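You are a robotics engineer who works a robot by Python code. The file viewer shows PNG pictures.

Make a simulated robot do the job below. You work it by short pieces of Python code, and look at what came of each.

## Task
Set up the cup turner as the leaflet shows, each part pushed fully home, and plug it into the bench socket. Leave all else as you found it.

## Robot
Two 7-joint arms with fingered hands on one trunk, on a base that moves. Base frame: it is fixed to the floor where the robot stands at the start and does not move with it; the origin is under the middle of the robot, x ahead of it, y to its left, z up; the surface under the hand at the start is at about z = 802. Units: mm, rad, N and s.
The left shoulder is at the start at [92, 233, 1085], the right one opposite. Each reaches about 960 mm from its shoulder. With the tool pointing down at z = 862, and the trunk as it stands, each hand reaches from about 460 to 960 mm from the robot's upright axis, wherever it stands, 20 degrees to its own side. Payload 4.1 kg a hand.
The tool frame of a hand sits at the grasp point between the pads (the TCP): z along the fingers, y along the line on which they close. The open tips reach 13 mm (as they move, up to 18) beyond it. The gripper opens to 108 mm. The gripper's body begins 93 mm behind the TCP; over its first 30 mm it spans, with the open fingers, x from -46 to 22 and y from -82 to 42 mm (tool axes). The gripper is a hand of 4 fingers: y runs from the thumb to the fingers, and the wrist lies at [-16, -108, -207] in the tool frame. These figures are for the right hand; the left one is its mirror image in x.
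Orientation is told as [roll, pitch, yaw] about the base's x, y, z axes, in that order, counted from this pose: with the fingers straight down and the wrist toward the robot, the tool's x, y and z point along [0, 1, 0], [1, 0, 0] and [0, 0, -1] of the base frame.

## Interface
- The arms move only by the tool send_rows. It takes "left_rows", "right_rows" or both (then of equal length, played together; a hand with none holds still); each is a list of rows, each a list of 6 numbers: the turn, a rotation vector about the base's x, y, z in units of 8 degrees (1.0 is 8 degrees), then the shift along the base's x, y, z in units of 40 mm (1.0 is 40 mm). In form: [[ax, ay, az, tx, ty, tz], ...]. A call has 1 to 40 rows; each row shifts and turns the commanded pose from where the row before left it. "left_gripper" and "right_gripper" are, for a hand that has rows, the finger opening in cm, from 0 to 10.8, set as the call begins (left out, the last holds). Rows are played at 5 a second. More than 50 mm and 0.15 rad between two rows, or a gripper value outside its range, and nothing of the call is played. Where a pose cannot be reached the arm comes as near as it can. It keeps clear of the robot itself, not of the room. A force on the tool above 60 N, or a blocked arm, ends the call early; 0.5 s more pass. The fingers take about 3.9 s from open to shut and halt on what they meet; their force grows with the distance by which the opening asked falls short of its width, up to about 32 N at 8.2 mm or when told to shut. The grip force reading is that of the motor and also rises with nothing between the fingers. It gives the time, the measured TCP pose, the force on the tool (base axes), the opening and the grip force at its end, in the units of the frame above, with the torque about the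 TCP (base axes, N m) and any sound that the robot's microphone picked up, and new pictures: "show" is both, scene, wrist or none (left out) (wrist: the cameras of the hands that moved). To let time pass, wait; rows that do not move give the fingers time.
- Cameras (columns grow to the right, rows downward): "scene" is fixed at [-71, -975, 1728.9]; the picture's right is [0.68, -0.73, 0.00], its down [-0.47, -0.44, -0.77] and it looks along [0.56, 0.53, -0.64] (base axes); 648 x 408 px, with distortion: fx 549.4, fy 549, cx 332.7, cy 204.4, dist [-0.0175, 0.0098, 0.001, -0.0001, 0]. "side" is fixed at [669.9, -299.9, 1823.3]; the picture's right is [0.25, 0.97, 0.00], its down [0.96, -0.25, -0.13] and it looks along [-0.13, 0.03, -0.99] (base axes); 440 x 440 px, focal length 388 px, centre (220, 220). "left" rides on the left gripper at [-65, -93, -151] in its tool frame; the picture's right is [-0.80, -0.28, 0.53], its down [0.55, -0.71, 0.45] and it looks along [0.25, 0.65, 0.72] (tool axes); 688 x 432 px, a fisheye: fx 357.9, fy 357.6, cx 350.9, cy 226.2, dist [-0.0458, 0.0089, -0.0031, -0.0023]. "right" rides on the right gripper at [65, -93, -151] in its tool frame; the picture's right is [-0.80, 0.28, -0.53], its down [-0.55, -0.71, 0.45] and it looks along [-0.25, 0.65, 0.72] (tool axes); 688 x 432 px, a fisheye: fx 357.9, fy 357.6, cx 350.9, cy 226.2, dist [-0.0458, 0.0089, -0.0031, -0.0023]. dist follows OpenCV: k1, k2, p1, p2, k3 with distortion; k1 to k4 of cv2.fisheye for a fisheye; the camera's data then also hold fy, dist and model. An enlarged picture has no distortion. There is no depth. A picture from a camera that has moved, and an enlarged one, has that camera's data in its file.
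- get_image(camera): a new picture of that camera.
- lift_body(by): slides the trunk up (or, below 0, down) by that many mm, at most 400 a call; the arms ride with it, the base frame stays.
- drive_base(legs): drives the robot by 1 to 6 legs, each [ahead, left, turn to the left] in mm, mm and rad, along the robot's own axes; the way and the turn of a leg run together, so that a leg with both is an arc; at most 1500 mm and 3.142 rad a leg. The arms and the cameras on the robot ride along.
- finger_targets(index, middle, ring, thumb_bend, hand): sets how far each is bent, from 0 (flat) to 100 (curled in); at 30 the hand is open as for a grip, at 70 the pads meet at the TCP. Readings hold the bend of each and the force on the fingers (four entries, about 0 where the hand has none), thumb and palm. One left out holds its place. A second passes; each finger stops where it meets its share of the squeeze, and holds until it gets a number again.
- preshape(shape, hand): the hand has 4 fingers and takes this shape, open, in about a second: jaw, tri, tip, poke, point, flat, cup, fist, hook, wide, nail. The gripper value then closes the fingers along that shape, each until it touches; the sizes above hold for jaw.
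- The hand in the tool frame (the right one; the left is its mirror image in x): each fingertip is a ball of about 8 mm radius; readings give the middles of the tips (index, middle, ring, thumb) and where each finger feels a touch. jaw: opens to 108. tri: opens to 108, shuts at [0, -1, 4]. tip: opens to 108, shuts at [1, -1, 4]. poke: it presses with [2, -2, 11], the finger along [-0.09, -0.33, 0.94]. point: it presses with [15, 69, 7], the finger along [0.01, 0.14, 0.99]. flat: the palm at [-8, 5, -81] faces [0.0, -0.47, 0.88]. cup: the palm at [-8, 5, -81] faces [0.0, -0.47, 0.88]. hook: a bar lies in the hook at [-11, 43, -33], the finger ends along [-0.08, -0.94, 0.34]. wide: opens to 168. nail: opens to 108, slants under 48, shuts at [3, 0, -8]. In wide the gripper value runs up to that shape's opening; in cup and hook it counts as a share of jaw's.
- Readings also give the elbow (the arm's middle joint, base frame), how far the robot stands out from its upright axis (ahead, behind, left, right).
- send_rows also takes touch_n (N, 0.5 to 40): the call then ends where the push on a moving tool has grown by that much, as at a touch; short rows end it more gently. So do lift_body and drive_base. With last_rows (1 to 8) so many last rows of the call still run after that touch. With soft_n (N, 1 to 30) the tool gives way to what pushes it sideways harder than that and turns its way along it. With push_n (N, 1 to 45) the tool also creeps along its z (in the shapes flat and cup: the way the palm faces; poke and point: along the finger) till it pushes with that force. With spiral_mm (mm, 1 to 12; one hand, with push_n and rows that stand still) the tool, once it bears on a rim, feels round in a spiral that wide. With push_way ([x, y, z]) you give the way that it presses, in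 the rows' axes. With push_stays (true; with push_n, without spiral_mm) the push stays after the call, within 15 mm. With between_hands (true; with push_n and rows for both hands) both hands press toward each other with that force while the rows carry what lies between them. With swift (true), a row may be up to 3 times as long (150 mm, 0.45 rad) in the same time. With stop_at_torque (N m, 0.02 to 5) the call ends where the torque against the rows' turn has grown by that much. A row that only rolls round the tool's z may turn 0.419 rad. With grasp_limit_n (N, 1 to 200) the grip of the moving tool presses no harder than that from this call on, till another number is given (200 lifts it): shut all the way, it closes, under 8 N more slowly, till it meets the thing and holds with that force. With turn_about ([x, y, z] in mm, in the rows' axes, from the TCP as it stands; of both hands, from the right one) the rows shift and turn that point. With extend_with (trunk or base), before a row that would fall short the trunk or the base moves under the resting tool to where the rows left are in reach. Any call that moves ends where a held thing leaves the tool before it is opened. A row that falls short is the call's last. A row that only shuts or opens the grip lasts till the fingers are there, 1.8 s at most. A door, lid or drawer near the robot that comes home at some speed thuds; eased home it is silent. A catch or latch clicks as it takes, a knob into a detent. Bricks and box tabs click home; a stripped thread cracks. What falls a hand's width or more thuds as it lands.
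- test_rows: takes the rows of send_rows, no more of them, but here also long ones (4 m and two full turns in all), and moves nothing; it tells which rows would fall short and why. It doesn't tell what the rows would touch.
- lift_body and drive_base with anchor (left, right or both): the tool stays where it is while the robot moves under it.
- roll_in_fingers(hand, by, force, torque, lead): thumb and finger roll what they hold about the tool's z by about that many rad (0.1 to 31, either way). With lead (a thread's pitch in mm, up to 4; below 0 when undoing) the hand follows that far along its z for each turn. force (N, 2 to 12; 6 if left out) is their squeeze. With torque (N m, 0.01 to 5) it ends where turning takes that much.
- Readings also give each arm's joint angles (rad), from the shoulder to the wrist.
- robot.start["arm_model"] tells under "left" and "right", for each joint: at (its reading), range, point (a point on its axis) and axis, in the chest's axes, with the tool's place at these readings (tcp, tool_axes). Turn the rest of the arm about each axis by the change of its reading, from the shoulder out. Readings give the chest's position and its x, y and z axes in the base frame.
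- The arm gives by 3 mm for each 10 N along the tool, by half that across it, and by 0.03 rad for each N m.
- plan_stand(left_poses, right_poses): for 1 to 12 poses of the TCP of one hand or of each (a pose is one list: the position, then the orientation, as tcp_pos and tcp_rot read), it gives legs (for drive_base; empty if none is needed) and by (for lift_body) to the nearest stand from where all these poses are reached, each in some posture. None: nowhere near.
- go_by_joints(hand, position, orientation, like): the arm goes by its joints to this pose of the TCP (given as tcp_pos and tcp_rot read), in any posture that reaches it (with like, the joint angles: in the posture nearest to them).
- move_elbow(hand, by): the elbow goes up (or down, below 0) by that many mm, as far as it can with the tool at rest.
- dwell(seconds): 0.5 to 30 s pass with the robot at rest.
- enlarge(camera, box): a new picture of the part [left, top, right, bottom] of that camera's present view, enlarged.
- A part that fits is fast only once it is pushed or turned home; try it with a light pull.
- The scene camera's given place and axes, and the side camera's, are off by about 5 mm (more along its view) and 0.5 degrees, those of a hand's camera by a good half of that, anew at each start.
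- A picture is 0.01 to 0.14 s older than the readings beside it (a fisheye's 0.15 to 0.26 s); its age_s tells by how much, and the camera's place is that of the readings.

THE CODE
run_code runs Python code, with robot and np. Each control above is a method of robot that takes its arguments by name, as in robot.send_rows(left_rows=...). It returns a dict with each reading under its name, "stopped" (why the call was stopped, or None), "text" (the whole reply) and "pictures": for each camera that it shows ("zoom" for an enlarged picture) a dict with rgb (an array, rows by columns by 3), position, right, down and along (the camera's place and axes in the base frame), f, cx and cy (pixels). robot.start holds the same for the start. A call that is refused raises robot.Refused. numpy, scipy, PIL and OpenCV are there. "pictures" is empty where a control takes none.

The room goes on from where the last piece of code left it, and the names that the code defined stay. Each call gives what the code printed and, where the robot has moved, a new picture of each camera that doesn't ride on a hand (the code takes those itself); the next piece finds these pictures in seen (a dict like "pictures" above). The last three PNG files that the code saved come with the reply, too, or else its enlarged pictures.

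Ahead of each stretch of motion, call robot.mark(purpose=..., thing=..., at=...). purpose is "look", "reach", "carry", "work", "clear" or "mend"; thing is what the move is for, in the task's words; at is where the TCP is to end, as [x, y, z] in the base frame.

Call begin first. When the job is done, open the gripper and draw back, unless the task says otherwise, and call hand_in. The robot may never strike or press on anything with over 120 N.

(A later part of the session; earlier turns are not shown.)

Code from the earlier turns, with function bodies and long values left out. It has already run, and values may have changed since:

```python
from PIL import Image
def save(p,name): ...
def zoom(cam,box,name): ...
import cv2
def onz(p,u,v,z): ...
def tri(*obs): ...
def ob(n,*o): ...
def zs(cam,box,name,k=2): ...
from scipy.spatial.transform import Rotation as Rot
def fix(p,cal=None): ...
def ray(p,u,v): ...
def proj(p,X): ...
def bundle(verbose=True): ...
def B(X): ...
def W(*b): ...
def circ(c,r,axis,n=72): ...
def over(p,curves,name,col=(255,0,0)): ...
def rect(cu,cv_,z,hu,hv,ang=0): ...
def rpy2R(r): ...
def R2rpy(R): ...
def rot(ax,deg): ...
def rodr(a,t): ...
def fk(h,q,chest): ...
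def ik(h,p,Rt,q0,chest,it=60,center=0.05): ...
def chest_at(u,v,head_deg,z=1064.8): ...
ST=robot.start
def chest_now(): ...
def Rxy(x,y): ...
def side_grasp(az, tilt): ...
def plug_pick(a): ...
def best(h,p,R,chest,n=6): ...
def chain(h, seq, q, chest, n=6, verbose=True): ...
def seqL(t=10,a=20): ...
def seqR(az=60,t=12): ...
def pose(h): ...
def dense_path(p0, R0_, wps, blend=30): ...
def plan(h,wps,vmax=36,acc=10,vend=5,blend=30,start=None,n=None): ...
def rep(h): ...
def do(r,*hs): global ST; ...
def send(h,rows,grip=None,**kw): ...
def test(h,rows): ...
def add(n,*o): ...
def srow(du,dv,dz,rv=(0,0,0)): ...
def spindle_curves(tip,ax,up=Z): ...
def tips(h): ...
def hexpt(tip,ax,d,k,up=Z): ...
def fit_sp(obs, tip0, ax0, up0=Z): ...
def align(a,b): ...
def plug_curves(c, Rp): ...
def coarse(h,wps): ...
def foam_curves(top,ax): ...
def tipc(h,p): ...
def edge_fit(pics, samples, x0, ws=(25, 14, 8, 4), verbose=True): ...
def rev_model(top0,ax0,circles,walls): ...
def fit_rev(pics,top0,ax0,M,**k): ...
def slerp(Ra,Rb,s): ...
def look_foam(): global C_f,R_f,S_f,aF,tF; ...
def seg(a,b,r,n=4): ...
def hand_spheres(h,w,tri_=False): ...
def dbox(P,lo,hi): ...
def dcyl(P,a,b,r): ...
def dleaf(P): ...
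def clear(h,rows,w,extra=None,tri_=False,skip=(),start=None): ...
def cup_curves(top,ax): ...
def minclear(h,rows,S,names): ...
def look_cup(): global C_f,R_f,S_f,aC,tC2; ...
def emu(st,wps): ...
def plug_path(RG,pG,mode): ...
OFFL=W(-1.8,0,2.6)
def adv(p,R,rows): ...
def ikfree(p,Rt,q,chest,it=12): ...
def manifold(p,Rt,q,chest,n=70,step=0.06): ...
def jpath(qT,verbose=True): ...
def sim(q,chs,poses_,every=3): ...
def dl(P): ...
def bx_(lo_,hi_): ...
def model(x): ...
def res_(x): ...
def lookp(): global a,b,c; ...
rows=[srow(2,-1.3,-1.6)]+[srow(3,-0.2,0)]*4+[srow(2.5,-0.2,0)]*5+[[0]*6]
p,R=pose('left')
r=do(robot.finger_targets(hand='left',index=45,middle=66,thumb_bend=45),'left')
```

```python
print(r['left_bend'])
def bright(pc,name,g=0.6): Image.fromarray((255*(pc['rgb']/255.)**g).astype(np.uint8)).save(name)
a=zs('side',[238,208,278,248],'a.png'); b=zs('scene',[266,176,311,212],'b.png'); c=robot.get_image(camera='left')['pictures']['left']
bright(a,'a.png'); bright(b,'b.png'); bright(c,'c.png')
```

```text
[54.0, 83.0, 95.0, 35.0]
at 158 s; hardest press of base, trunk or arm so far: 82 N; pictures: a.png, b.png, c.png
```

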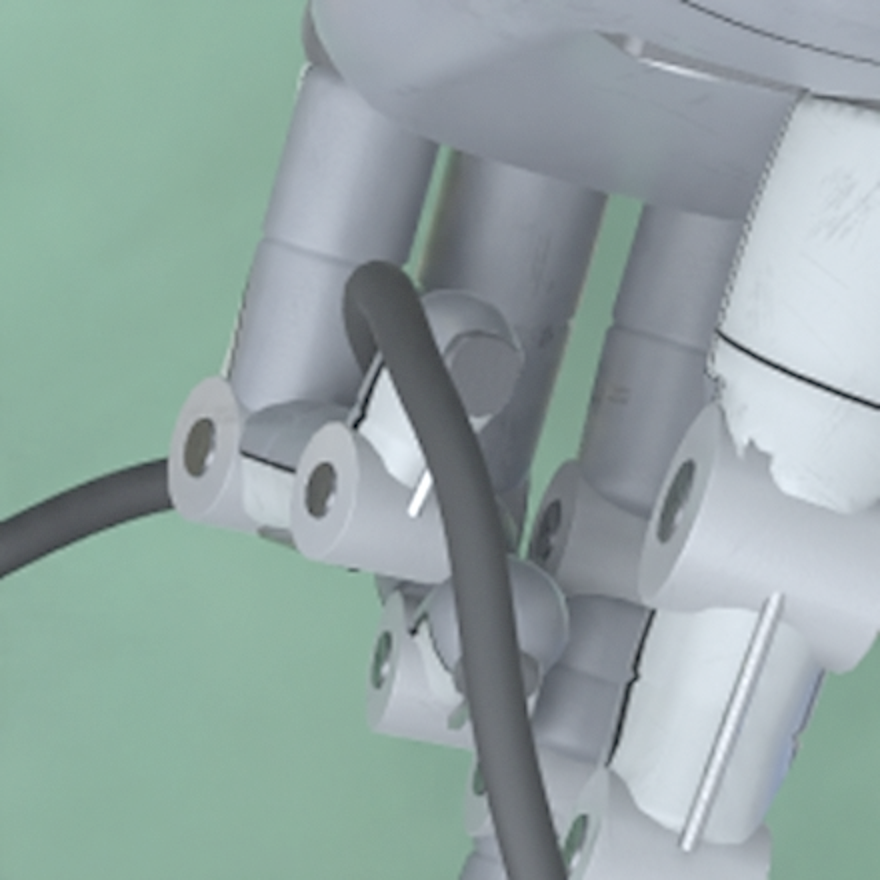

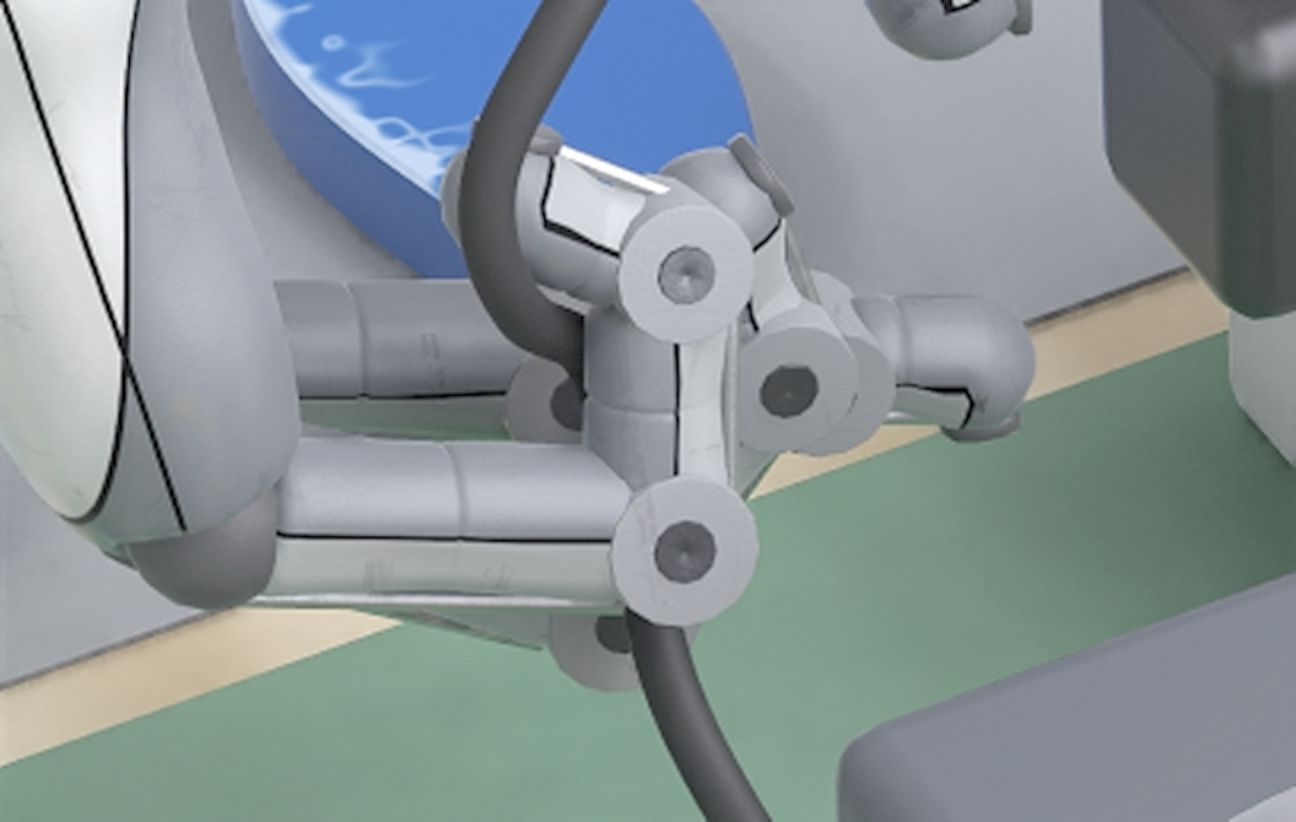

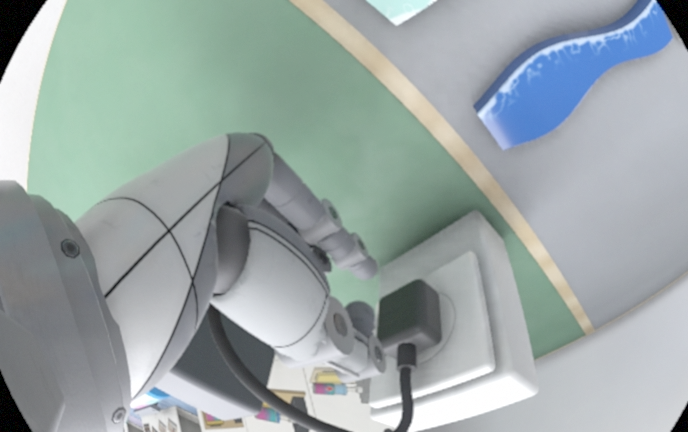

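```python
r=do(robot.finger_targets(hand='left',index=32,middle=35,ring=58,thumb_bend=30),'left')
print(r['left_bend']); print(B(np.array(tips('left'))-OFFL))
a=zs('side',[212,206,300,294],'a.png'); b=zs('scene',[250,140,358,220],'b.png')
```

```text
left bench [669.7  -1.1 891.1] rot rel RD [ 102.1  -26.3 -145.1] F [0.1 1.9 0. ] T [ 0.04  0.05 -0.12] w 74.0 gf 0.0 ff [0.0, 0.0, 0.0, 0.0, 0.0, 0.0] 
   q [0.176, 0.71, -0.658, 2.117, 0.202, -1.283, -1.892] elbow [ 350.  345. 1002.] tips [[-7.2, 28.1, 8.3], [9.6, 26.8, -4.9], [29.5, 2.8, -32.9], [6.3, -59.8, 2.1]] stopped None t 159.0
   >> left_mean force: [0.43, 0.5, 0.44] | right_mean force: [-0.05, -0.02, -0.01] | hardest press of base, trunk or arm so far: 82 N | stops so far: 1
[49.0, 62.0, 80.0, 30.0]
[[670.4   -1.1  858.35]
 [656.02 -13.9  867.7 ]
 [635.47 -22.27 903.25]
 [693.45   2.82 944.37]]
at 159 s; hardest press of base, trunk or arm so far: 82 N; pictures: scene, side, a.png, b.png
```

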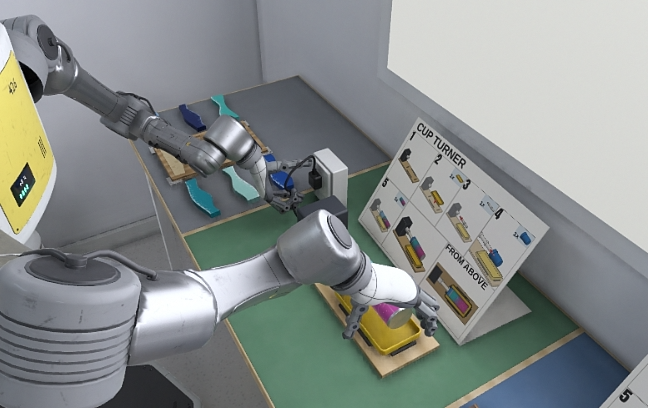

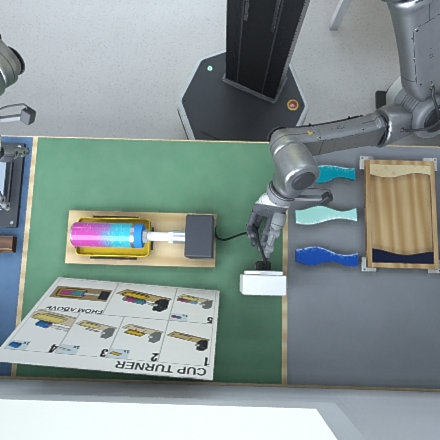

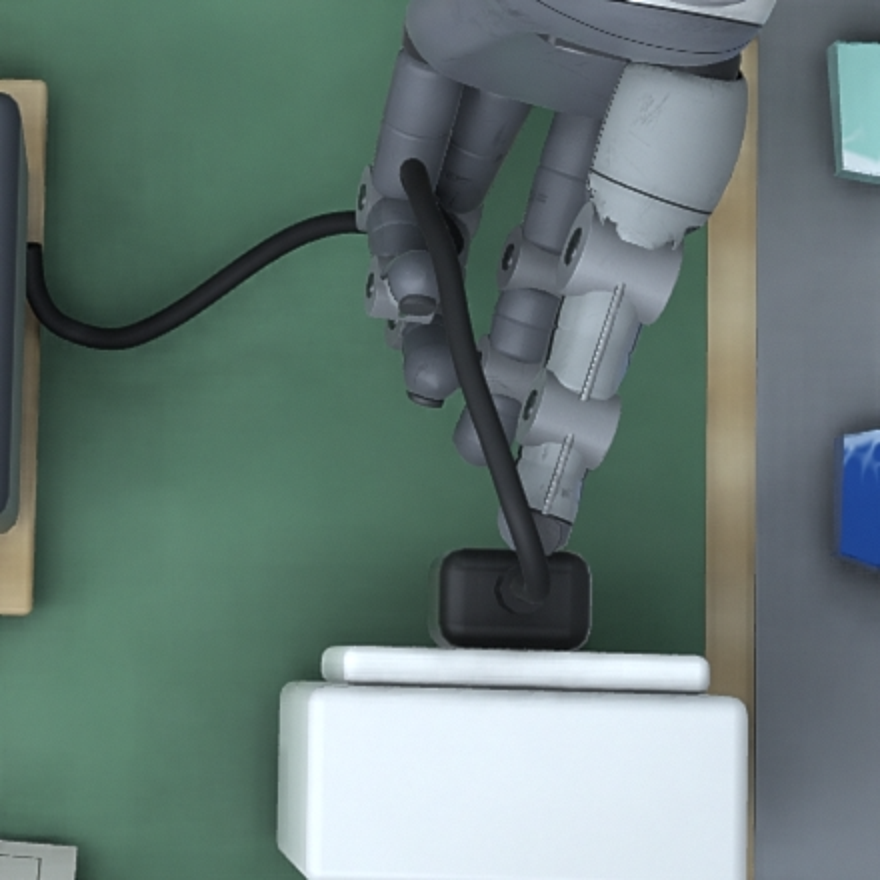

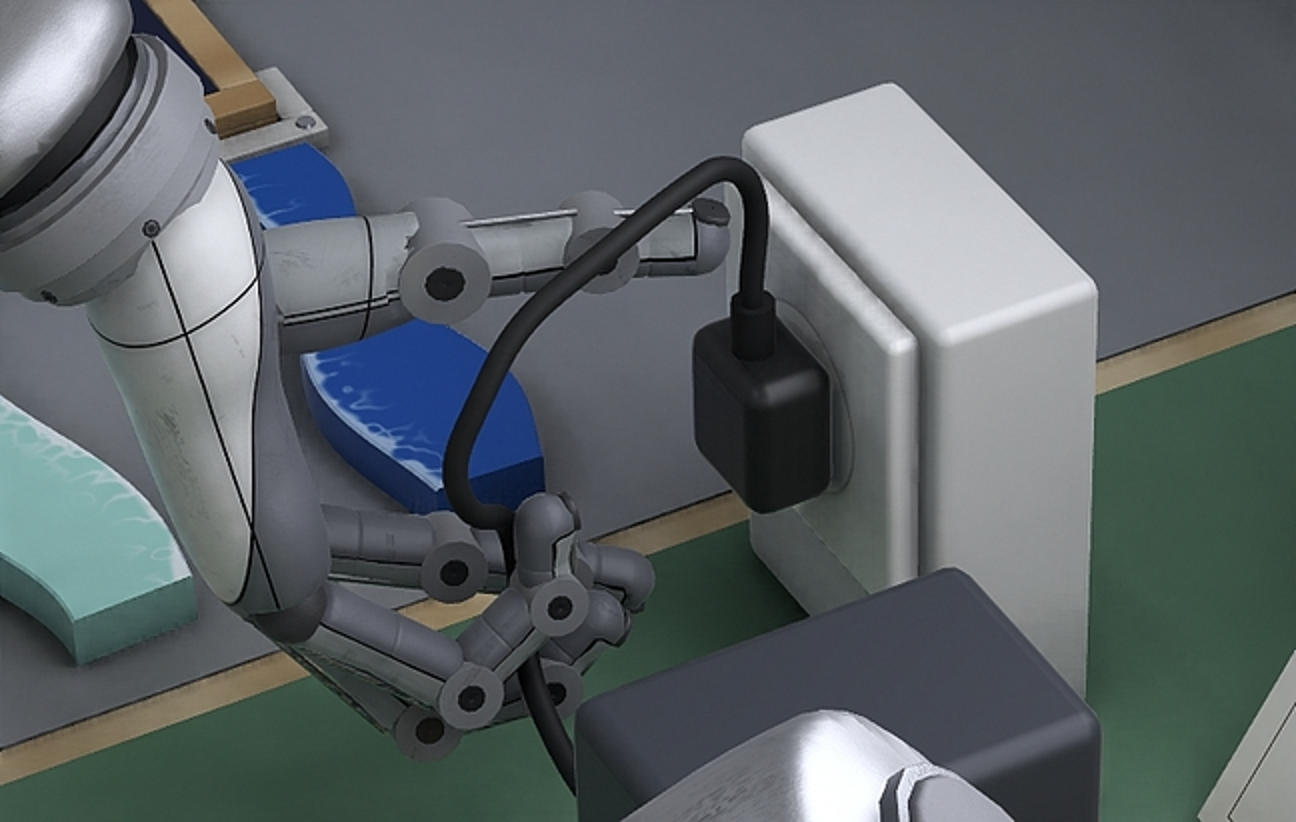

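```python
r=do(robot.finger_targets(hand='left',index=25,middle=18,ring=35),'left')
print(r['left_bend']); print(B(np.array(tips('left'))-OFFL))
p,R=pose('left'); qn=np.array(ST['left_joint angles']); chn=chest_now(); dx=p-fk('left',qn,chn)[0]
tg=p+W(-70,-8,12)
rows=plan('left',[(tg,R)],vmax=9,acc=5,vend=5); t=test('left',rows)
ps_=[adv(p,R,rows[:i+1]) for i in range(len(rows))]; sim(qn,[chn]*len(ps_),ps_)
a=zs('side',[212,206,300,294],'a.png'); b=zs('scene',[250,140,358,220],'b.png')
```

```text
left bench [670.5  -2.2 891. ] rot rel RD [ 102.2  -26.  -144.9] F [-0.6  0.5  1.2] T [-0.02  0.01  0.01] w 109.4 gf 0.1 ff [0.0, 0.0, 0.0, 0.1, 0.1, 0.0] 
   q [0.176, 0.71, -0.658, 2.115, 0.201, -1.281, -1.89] elbow [ 350.  342. 1002.] tips [[-8.6, 61.3, 3.5], [9.8, 73.2, -0.4], [27.9, 32.4, -9.8], [7.1, -61.5, 1.8]] stopped None t 160.6
   >> left_mean force: [0.14, -0.17, -0.12] | right_mean force: [-0.11, -0.52, -0.14] | hardest press of base, trunk or arm so far: 82 N | stops so far: 1
[29.0, 25.0, 56.0, 31.0]
[[655.42  -5.57 828.84]
 [644.82 -24.42 823.56]
 [647.62 -32.4  868.38]
 [694.38   1.52 946.15]]
9 every row is in reach
left fingertips at the last pose, as now bent (base frame): [[557.0, -175.0, 843.0], [542.0, -191.0, 839.0], [542.0, -199.0, 883.0], [597.0, -179.0, 960.0]]
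0 [ 0.17  0.71 -0.66  2.13  0.19 -1.29 -1.89] elbow [ 350.  342. 1001.] wrist [ 508.   48. 1061.]
3 [ 0.14  0.7  -0.69  2.19  0.15 -1.34 -1.86] elbow [338. 344. 995.] wrist [ 482.   45. 1065.]
6 [ 0.11  0.68 -0.71  2.25  0.1  -1.39 -1.84] elbow [326. 344. 989.] wrist [ 456.   42. 1070.]
8 [ 0.1   0.67 -0.73  2.28  0.07 -1.41 -1.83] elbow [319. 344. 986.] wrist [ 443.   41. 1072.]
at 161 s; hardest press of base, trunk or arm so far: 82 N; pictures: scene, side, a.png, b.png
```

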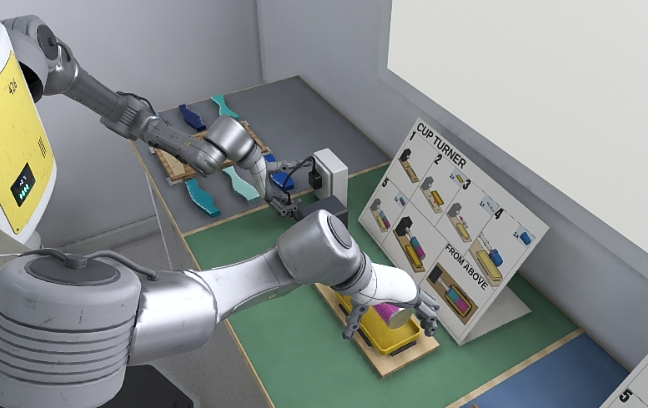

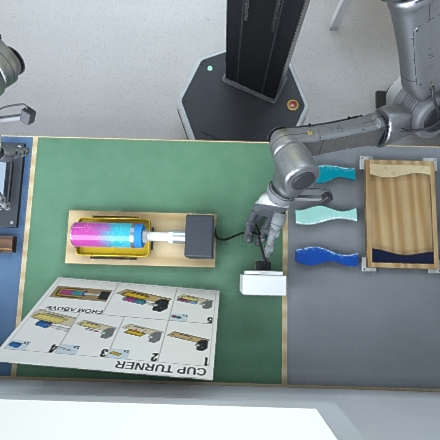

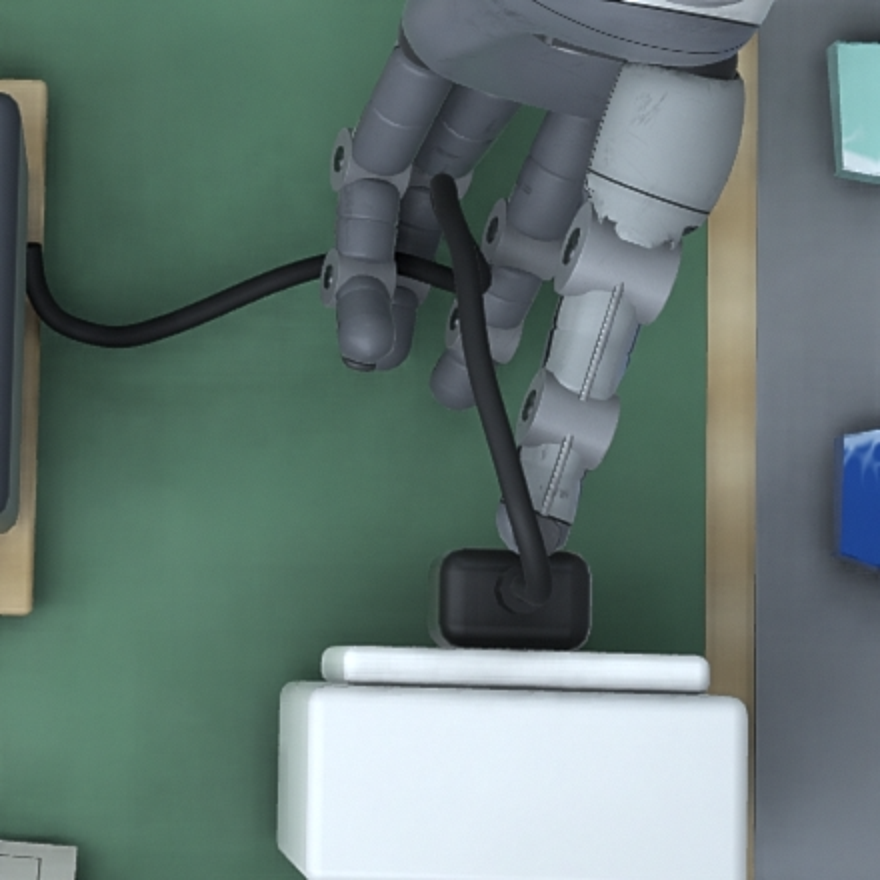

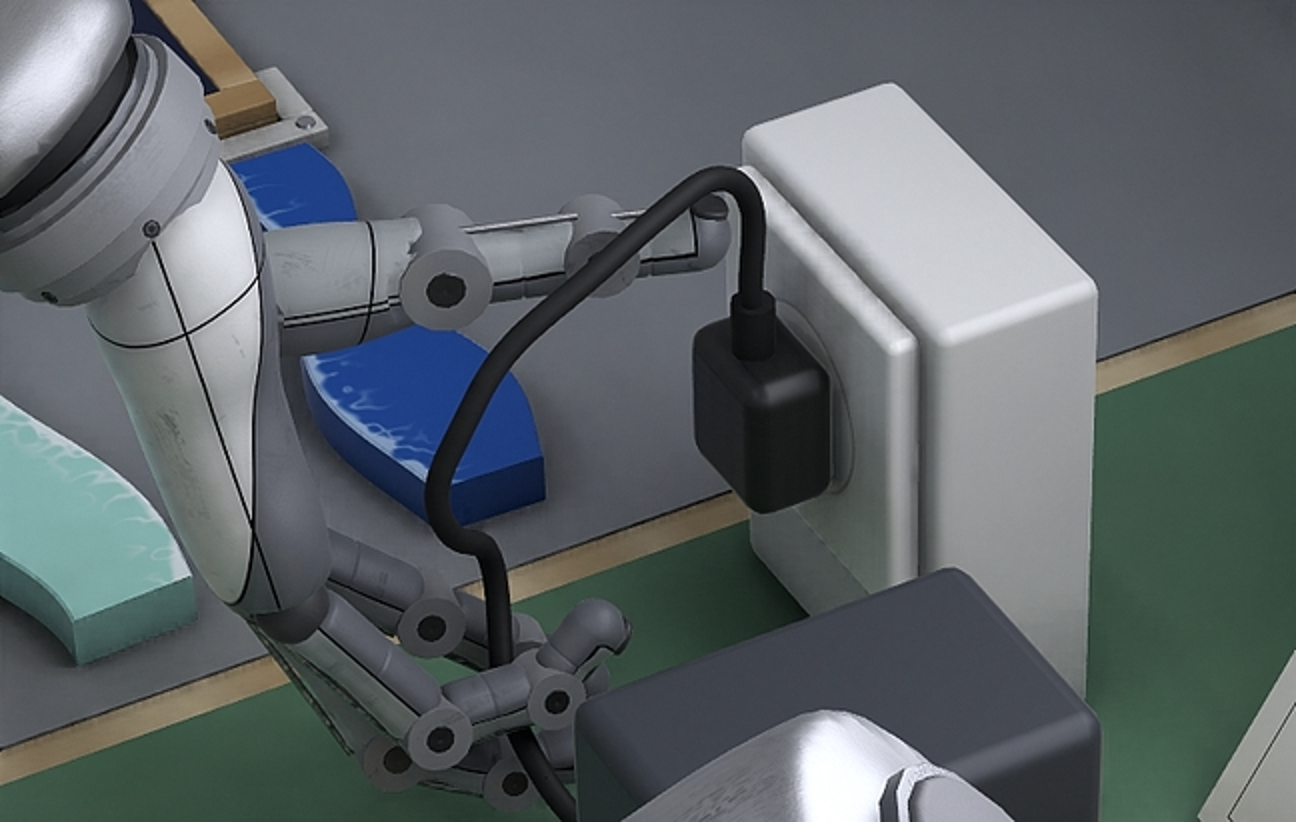

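```python
for d_,rv_ in (((-120,10,50),(0,0,0)),((-120,0,60),(0,25,0)),((-120,-20,60),(0,25,0)),((-130,0,70),(0,35,0)),((-110,0,60),(0,-10,-20))):
    Re=Rot.from_rotvec(W(*np.radians(rv_))).as_matrix()@R
    wpE=[(p+W(-65,10,0),R),(p+W(*d_),Re)]
    rows=plan('left',wpE,vmax=22,acc=4,vend=5,blend=18); print(d_,rv_); clear('left',rows,125)
    ps_=[adv(p,R,rows[:i+1]) for i in range(len(rows))]; sim(qn,[chn]*len(ps_),ps_,every=4)
```

```text
(-120, 10, 50) (0, 0, 0)
12 {'table': (11, 0, [-9, 70, 4]), 'socket': (22, 0, [3, -70, 3])}
0 [ 0.17  0.71 -0.66  2.12  0.2  -1.29 -1.89] elbow [ 350.  343. 1001.] wrist [ 509.   49. 1060.]
4 [ 0.08  0.71 -0.69  2.24  0.1  -1.34 -1.85] elbow [318. 357. 994.] wrist [ 459.   57. 1061.]
8 [ 0.04  0.7  -0.73  2.42  0.04 -1.49 -1.82] elbow [302. 362. 989.] wrist [ 408.   59. 1096.]
11 [ 0.04  0.69 -0.75  2.48  0.02 -1.55 -1.82] elbow [300. 360. 987.] wrist [ 393.   59. 1110.]
(-120, 0, 60) (0, 25, 0)
14 {'table': (11, 0, [-9, 70, 4]), 'socket': (22, 0, [3, -70, 3])}
0 [ 0.17  0.71 -0.66  2.12  0.2  -1.29 -1.89] elbow [ 350.  343. 1001.] wrist [ 509.   49. 1060.]
4 [ 0.08  0.71 -0.7   2.25  0.1  -1.34 -1.85] elbow [317. 358. 993.] wrist [ 457.   57. 1062.]
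8 [ 0.17  0.72 -0.6   2.43  0.48 -1.65 -1.78] elbow [ 350.  347. 1004.] wrist [ 464.   53. 1132.]
12 [ 0.23  0.71 -0.51  2.48  0.74 -1.79 -1.7 ] elbow [ 372.  334. 1010.] wrist [ 477.   49. 1167.]
13 [ 0.24  0.71 -0.5   2.48  0.76 -1.81 -1.69] elbow [ 374.  333. 1010.] wrist [ 478.   49. 1170.]
(-120, -20, 60) (0, 25, 0)
14 {'table': (11, 0, [-9, 70, 4]), 'socket': (22, 0, [3, -70, 3])}
0 [ 0.17  0.71 -0.66  2.12  0.2  -1.29 -1.89] elbow [ 350.  343. 1001.] wrist [ 509.   49. 1060.]
4 [ 0.08  0.71 -0.7   2.25  0.1  -1.35 -1.85] elbow [317. 358. 993.] wrist [ 457.   57. 1062.]
8 [ 0.19  0.69 -0.62  2.41  0.47 -1.67 -1.77] elbow [354. 334. 999.] wrist [ 464.   41. 1132.]
12 [ 0.27  0.66 -0.54  2.45  0.71 -1.83 -1.69] elbow [ 378.  312. 1001.] wrist [ 477.   30. 1167.]
13 [ 0.27  0.65 -0.53  2.46  0.73 -1.84 -1.68] elbow [ 380.  310. 1002.] wrist [ 478.   29. 1170.]
(-130, 0, 70) (0, 35, 0)
17 {'table': (11, 0, [-9, 70, 4]), 'socket': (22, 0, [3, -70, 3])}
0 [ 0.17  0.71 -0.66  2.12  0.2  -1.29 -1.89] elbow [ 350.  343. 1001.] wrist [ 509.   49. 1060.]
4 [ 0.08  0.71 -0.69  2.24  0.11 -1.34 -1.85] elbow [318. 358. 994.] wrist [ 459.   57. 1061.]
8 [ 0.16  0.73 -0.6   2.4   0.47 -1.61 -1.79] elbow [ 348.  351. 1005.] wrist [ 468.   55. 1124.]
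12 [ 0.25  0.72 -0.46  2.45  0.86 -1.81 -1.68] elbow [ 380.  334. 1015.] wrist [ 494.   51. 1172.]
16 [ 0.29  0.71 -0.39  2.45  1.04 -1.88 -1.62] elbow [ 394.  325. 1019.] wrist [ 507.   49. 1189.]
(-110, 0, 60) (0, -10, -20)
14 {'table': (11, 0, [-9, 70, 4]), 'socket': (22, 0, [3, -70, 3])}
0 [ 0.17  0.71 -0.66  2.12  0.2  -1.29 -1.89] elbow [ 350.  343. 1001.] wrist [ 509.   49. 1060.]
4 [ 0.08  0.71 -0.69  2.24  0.1  -1.33 -1.86] elbow [318. 357. 994.] wrist [ 460.   57. 1060.]
8 [ 0.01  0.81 -0.73  2.39  0.05 -1.23 -1.96] elbow [ 304.  398. 1017.] wrist [ 418.   86. 1080.]
12 [-0.02  0.89 -0.75  2.45  0.04 -1.15 -2.03] elbow [ 302.  420. 1036.] wrist [ 404.  102. 1091.]
13 [-0.02  0.89 -0.75  2.46  0.04 -1.14 -2.04] elbow [ 302.  422. 1038.] wrist [ 403.  104. 1093.]
at 161 s; hardest press of base, trunk or arm so far: 82 N; pictures: none, as the robot has not moved
```

```python
tg=p+W(-125,6,18)
robot.mark(purpose='clear',thing='plug',at=list(map(float,tg)))
r=send('left',plan('left',[(p+W(-45,7,0),R)],vmax=6,acc=5,vend=6),touch_n=5)
if r['stopped'] is None and np.linalg.norm(r['left_wrist_force'])<2.5:
    r=send('left',plan('left',[(tg,R)],vmax=22,acc=9,vend=5))
a=zs('side',[200,170,320,300],'a.png'); b=zs('scene',[205,130,358,240],'b.png')
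```

```text
left bench [627.2   5.2 892.4] rot rel RD [ 102.3  -26.2 -144.5] F [ 2.4 -2.8 -0.3] T [-0.16 -0.14  0.12] w 116.5 gf 0.1 ff [0.0, 0.0, 0.0, 0.1, 0.0, 0.0] 
   q [0.089, 0.702, -0.682, 2.218, 0.11, -1.319, -1.861] elbow [320. 356. 994.] tips [[-9.1, 68.9, 1.2], [9.7, 84.8, -0.6], [28.1, 54.6, 0.0], [7.1, -61.5, 1.8]] stopped None t 162.9
   >> left joints allow a turn about the tool's z of: [1.92, -4.014] | hardest press of base, trunk or arm so far: 82 N | stops so far: 1
at 163 s; hardest press of base, trunk or arm so far: 82 N; pictures: scene, side, a.png, b.png
```

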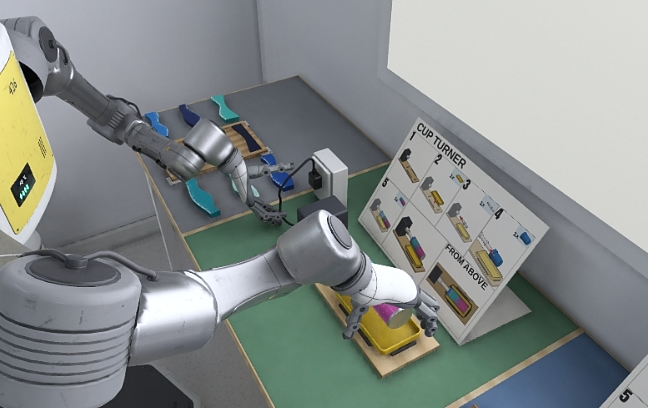

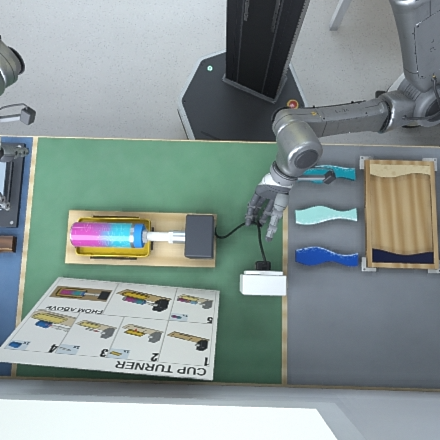

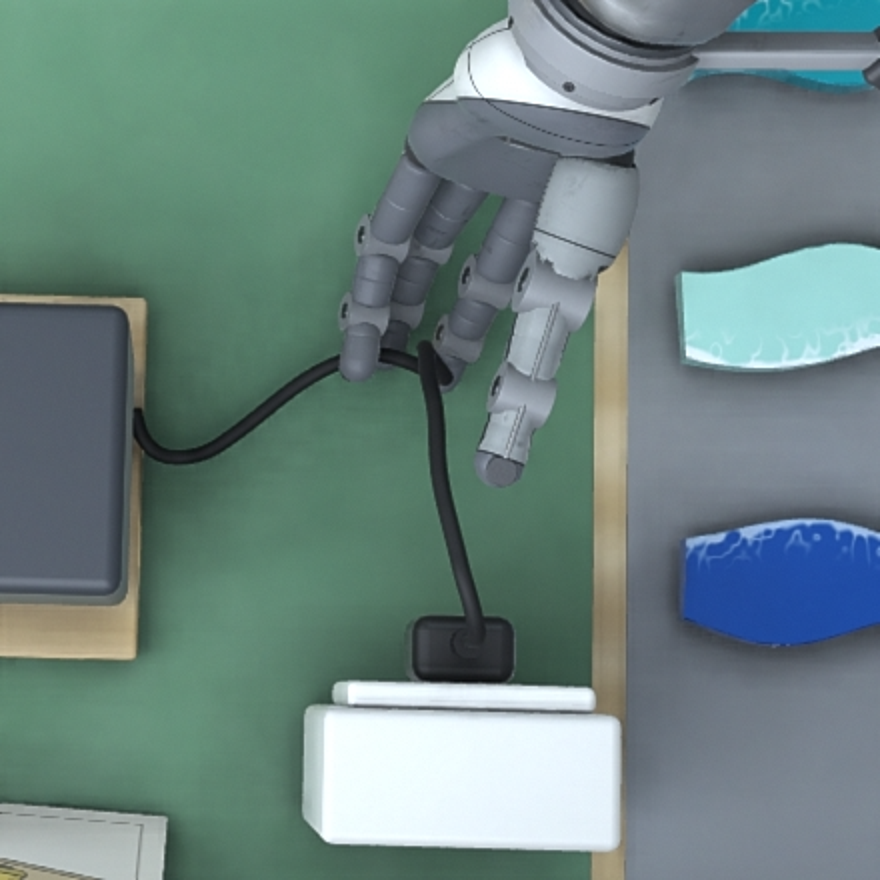

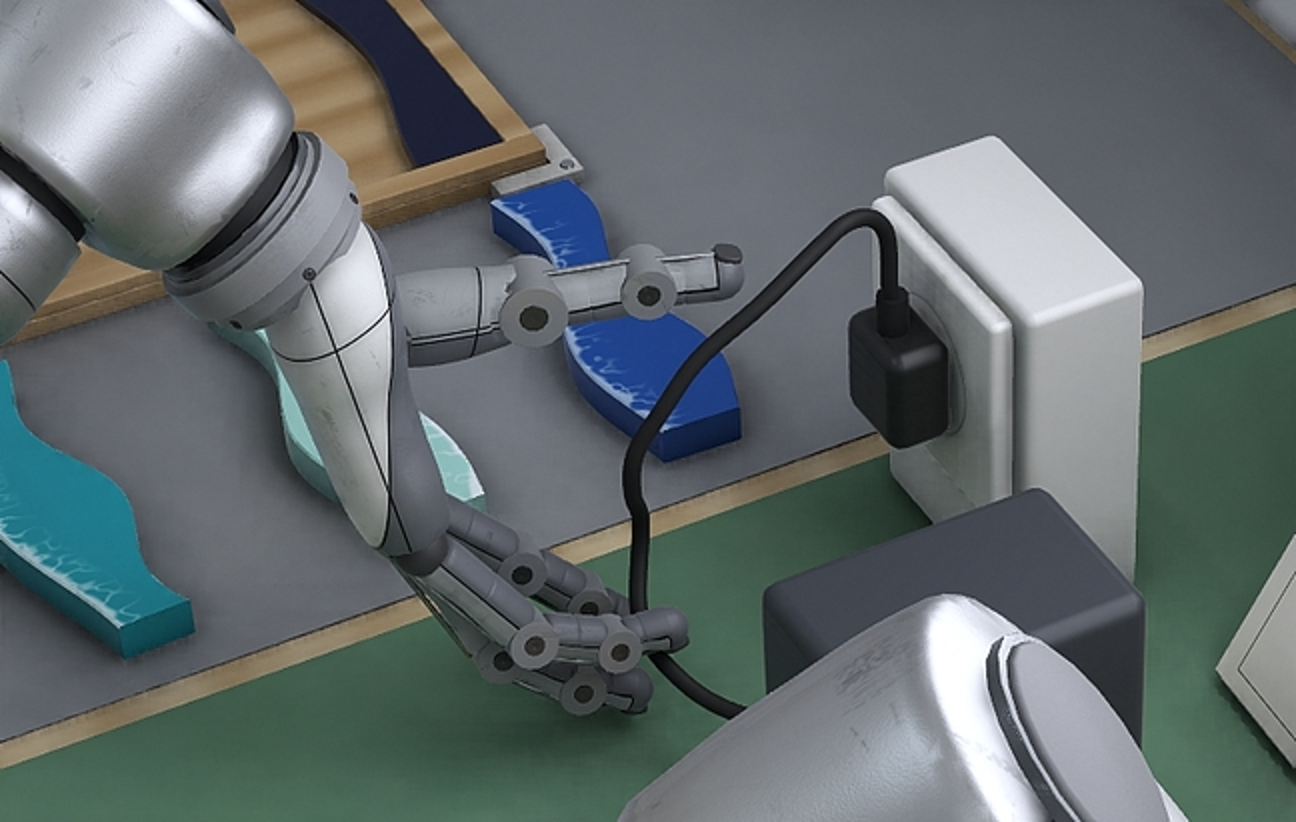

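```python
p,R=pose('left'); tg=p+W(-82,-6,24)
robot.mark(purpose='clear',thing='plug',at=list(map(float,tg)))
r=send('left',[srow(0,-3,5),srow(-2,-3,5),srow(-5,0,3),srow(-6,0,1),srow(-6,0,1)])
if np.linalg.norm(r['left_wrist_force'])<2.0:
    r=send('left',plan('left',[(tg,R)],vmax=20,acc=9,vend=5))
a=zs('side',[200,170,320,300],'a.png'); b=zs('scene',[205,130,358,240],'b.png')
```

```text
left bench [605.8  -0.4 906.4] rot rel RD [ 102.2  -26.2 -145. ] F [ 0.3 -0.2 -0.5] T [ 0.02 -0.02 -0.01] w 116.5 gf 0.0 ff [0.0, 0.0, 0.0, 0.0, 0.0, 0.0] 
   q [0.089, 0.698, -0.707, 2.286, 0.091, -1.393, -1.841] elbow [317. 354. 991.] tips [[-9.1, 68.9, 1.2], [9.7, 84.8, -0.6], [27.9, 55.5, 0.6], [7.1, -61.5, 1.8]] stopped None t 164.3
   >> left joints allow a turn about the tool's z of: [1.745, -3.665] | hardest press of base, trunk or arm so far: 82 N | stops so far: 1
left bench [545.7  -1.6 916.5] rot rel RD [ 102.6  -25.8 -144.1] F [0.1 0.2 1. ] T [-0.02  0.01  0.02] w 116.4 gf 0.0 ff [0.0, 0.0, 0.0, 0.1, 0.0, 0.1] 
   q [0.009, 0.656, -0.787, 2.407, -0.056, -1.484, -1.81] elbow [285. 352. 978.] tips [[-9.1, 68.9, 1.2], [9.7, 84.8, -0.6], [27.9, 55.5, 0.6], [7.1, -61.5, 1.8]] stopped None t 165.8
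   >> left joints allow a turn about the tool's z of: [1.571, -3.491] | hardest press of base, trunk or arm so far: 82 N | stops so far: 1
at 166 s; hardest press of base, trunk or arm so far: 82 N; pictures: scene, side, a.png, b.png
```

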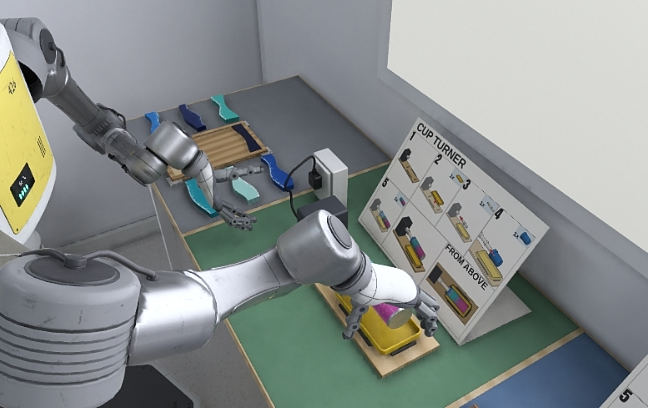

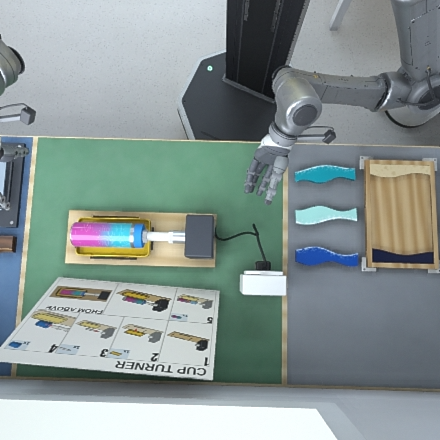

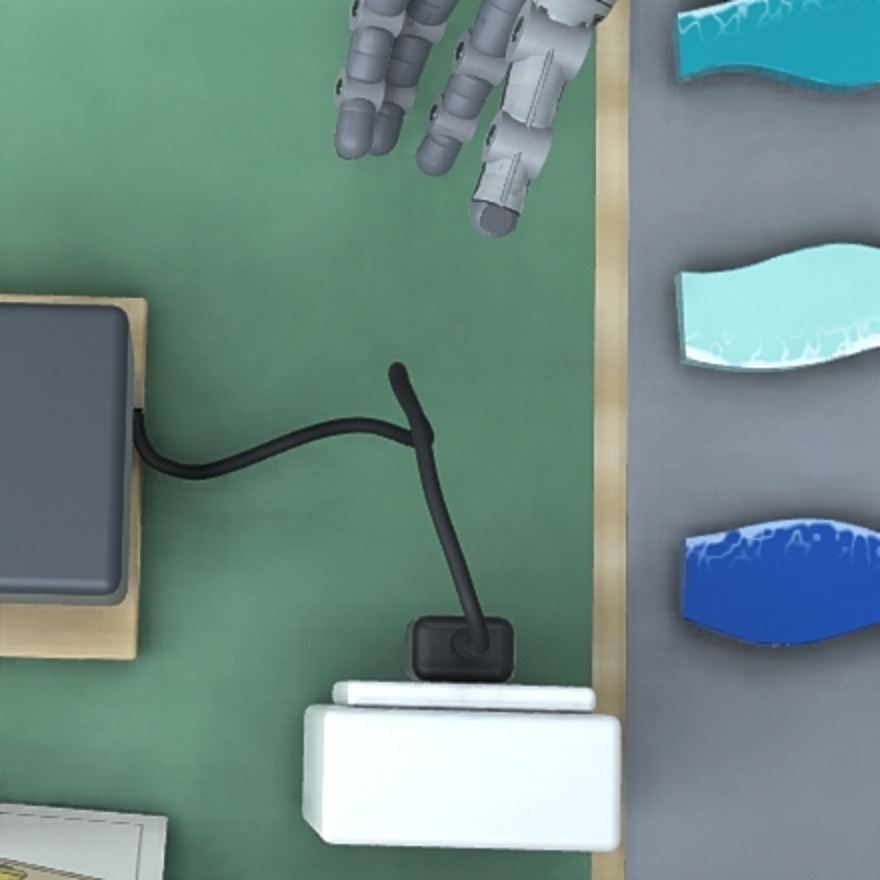

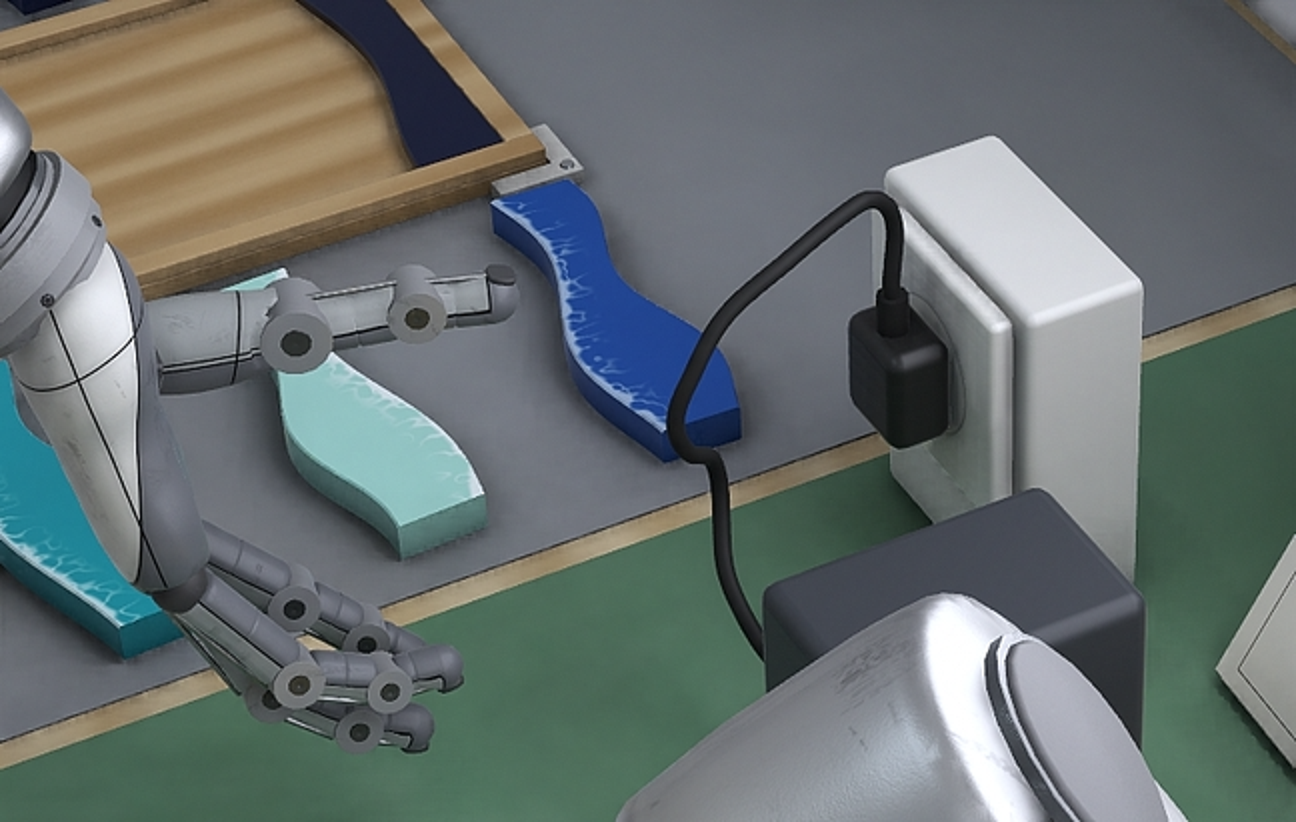

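```python
a=zs('side',[50,170,230,350],'a.png'); b=zs('scene',[345,110,565,350],'b.png')
ims=[]
for cam in('side','scene'):
    s0=robot.start['pictures'][cam]['rgb']; s1=robot.get_image(camera=cam)['pictures'][cam]['rgb']
    im=np.hstack([s0,s1]).astype(np.uint8); ims.append(cv2.resize(im,(1500,int(im.shape[0]*1500/im.shape[1])),interpolation=cv2.INTER_CUBIC))
Image.fromarray(np.vstack(ims)).save('c.png')
```

```text
at 166 s; hardest press of base, trunk or arm so far: 82 N; pictures: a.png, b.png, c.png
```

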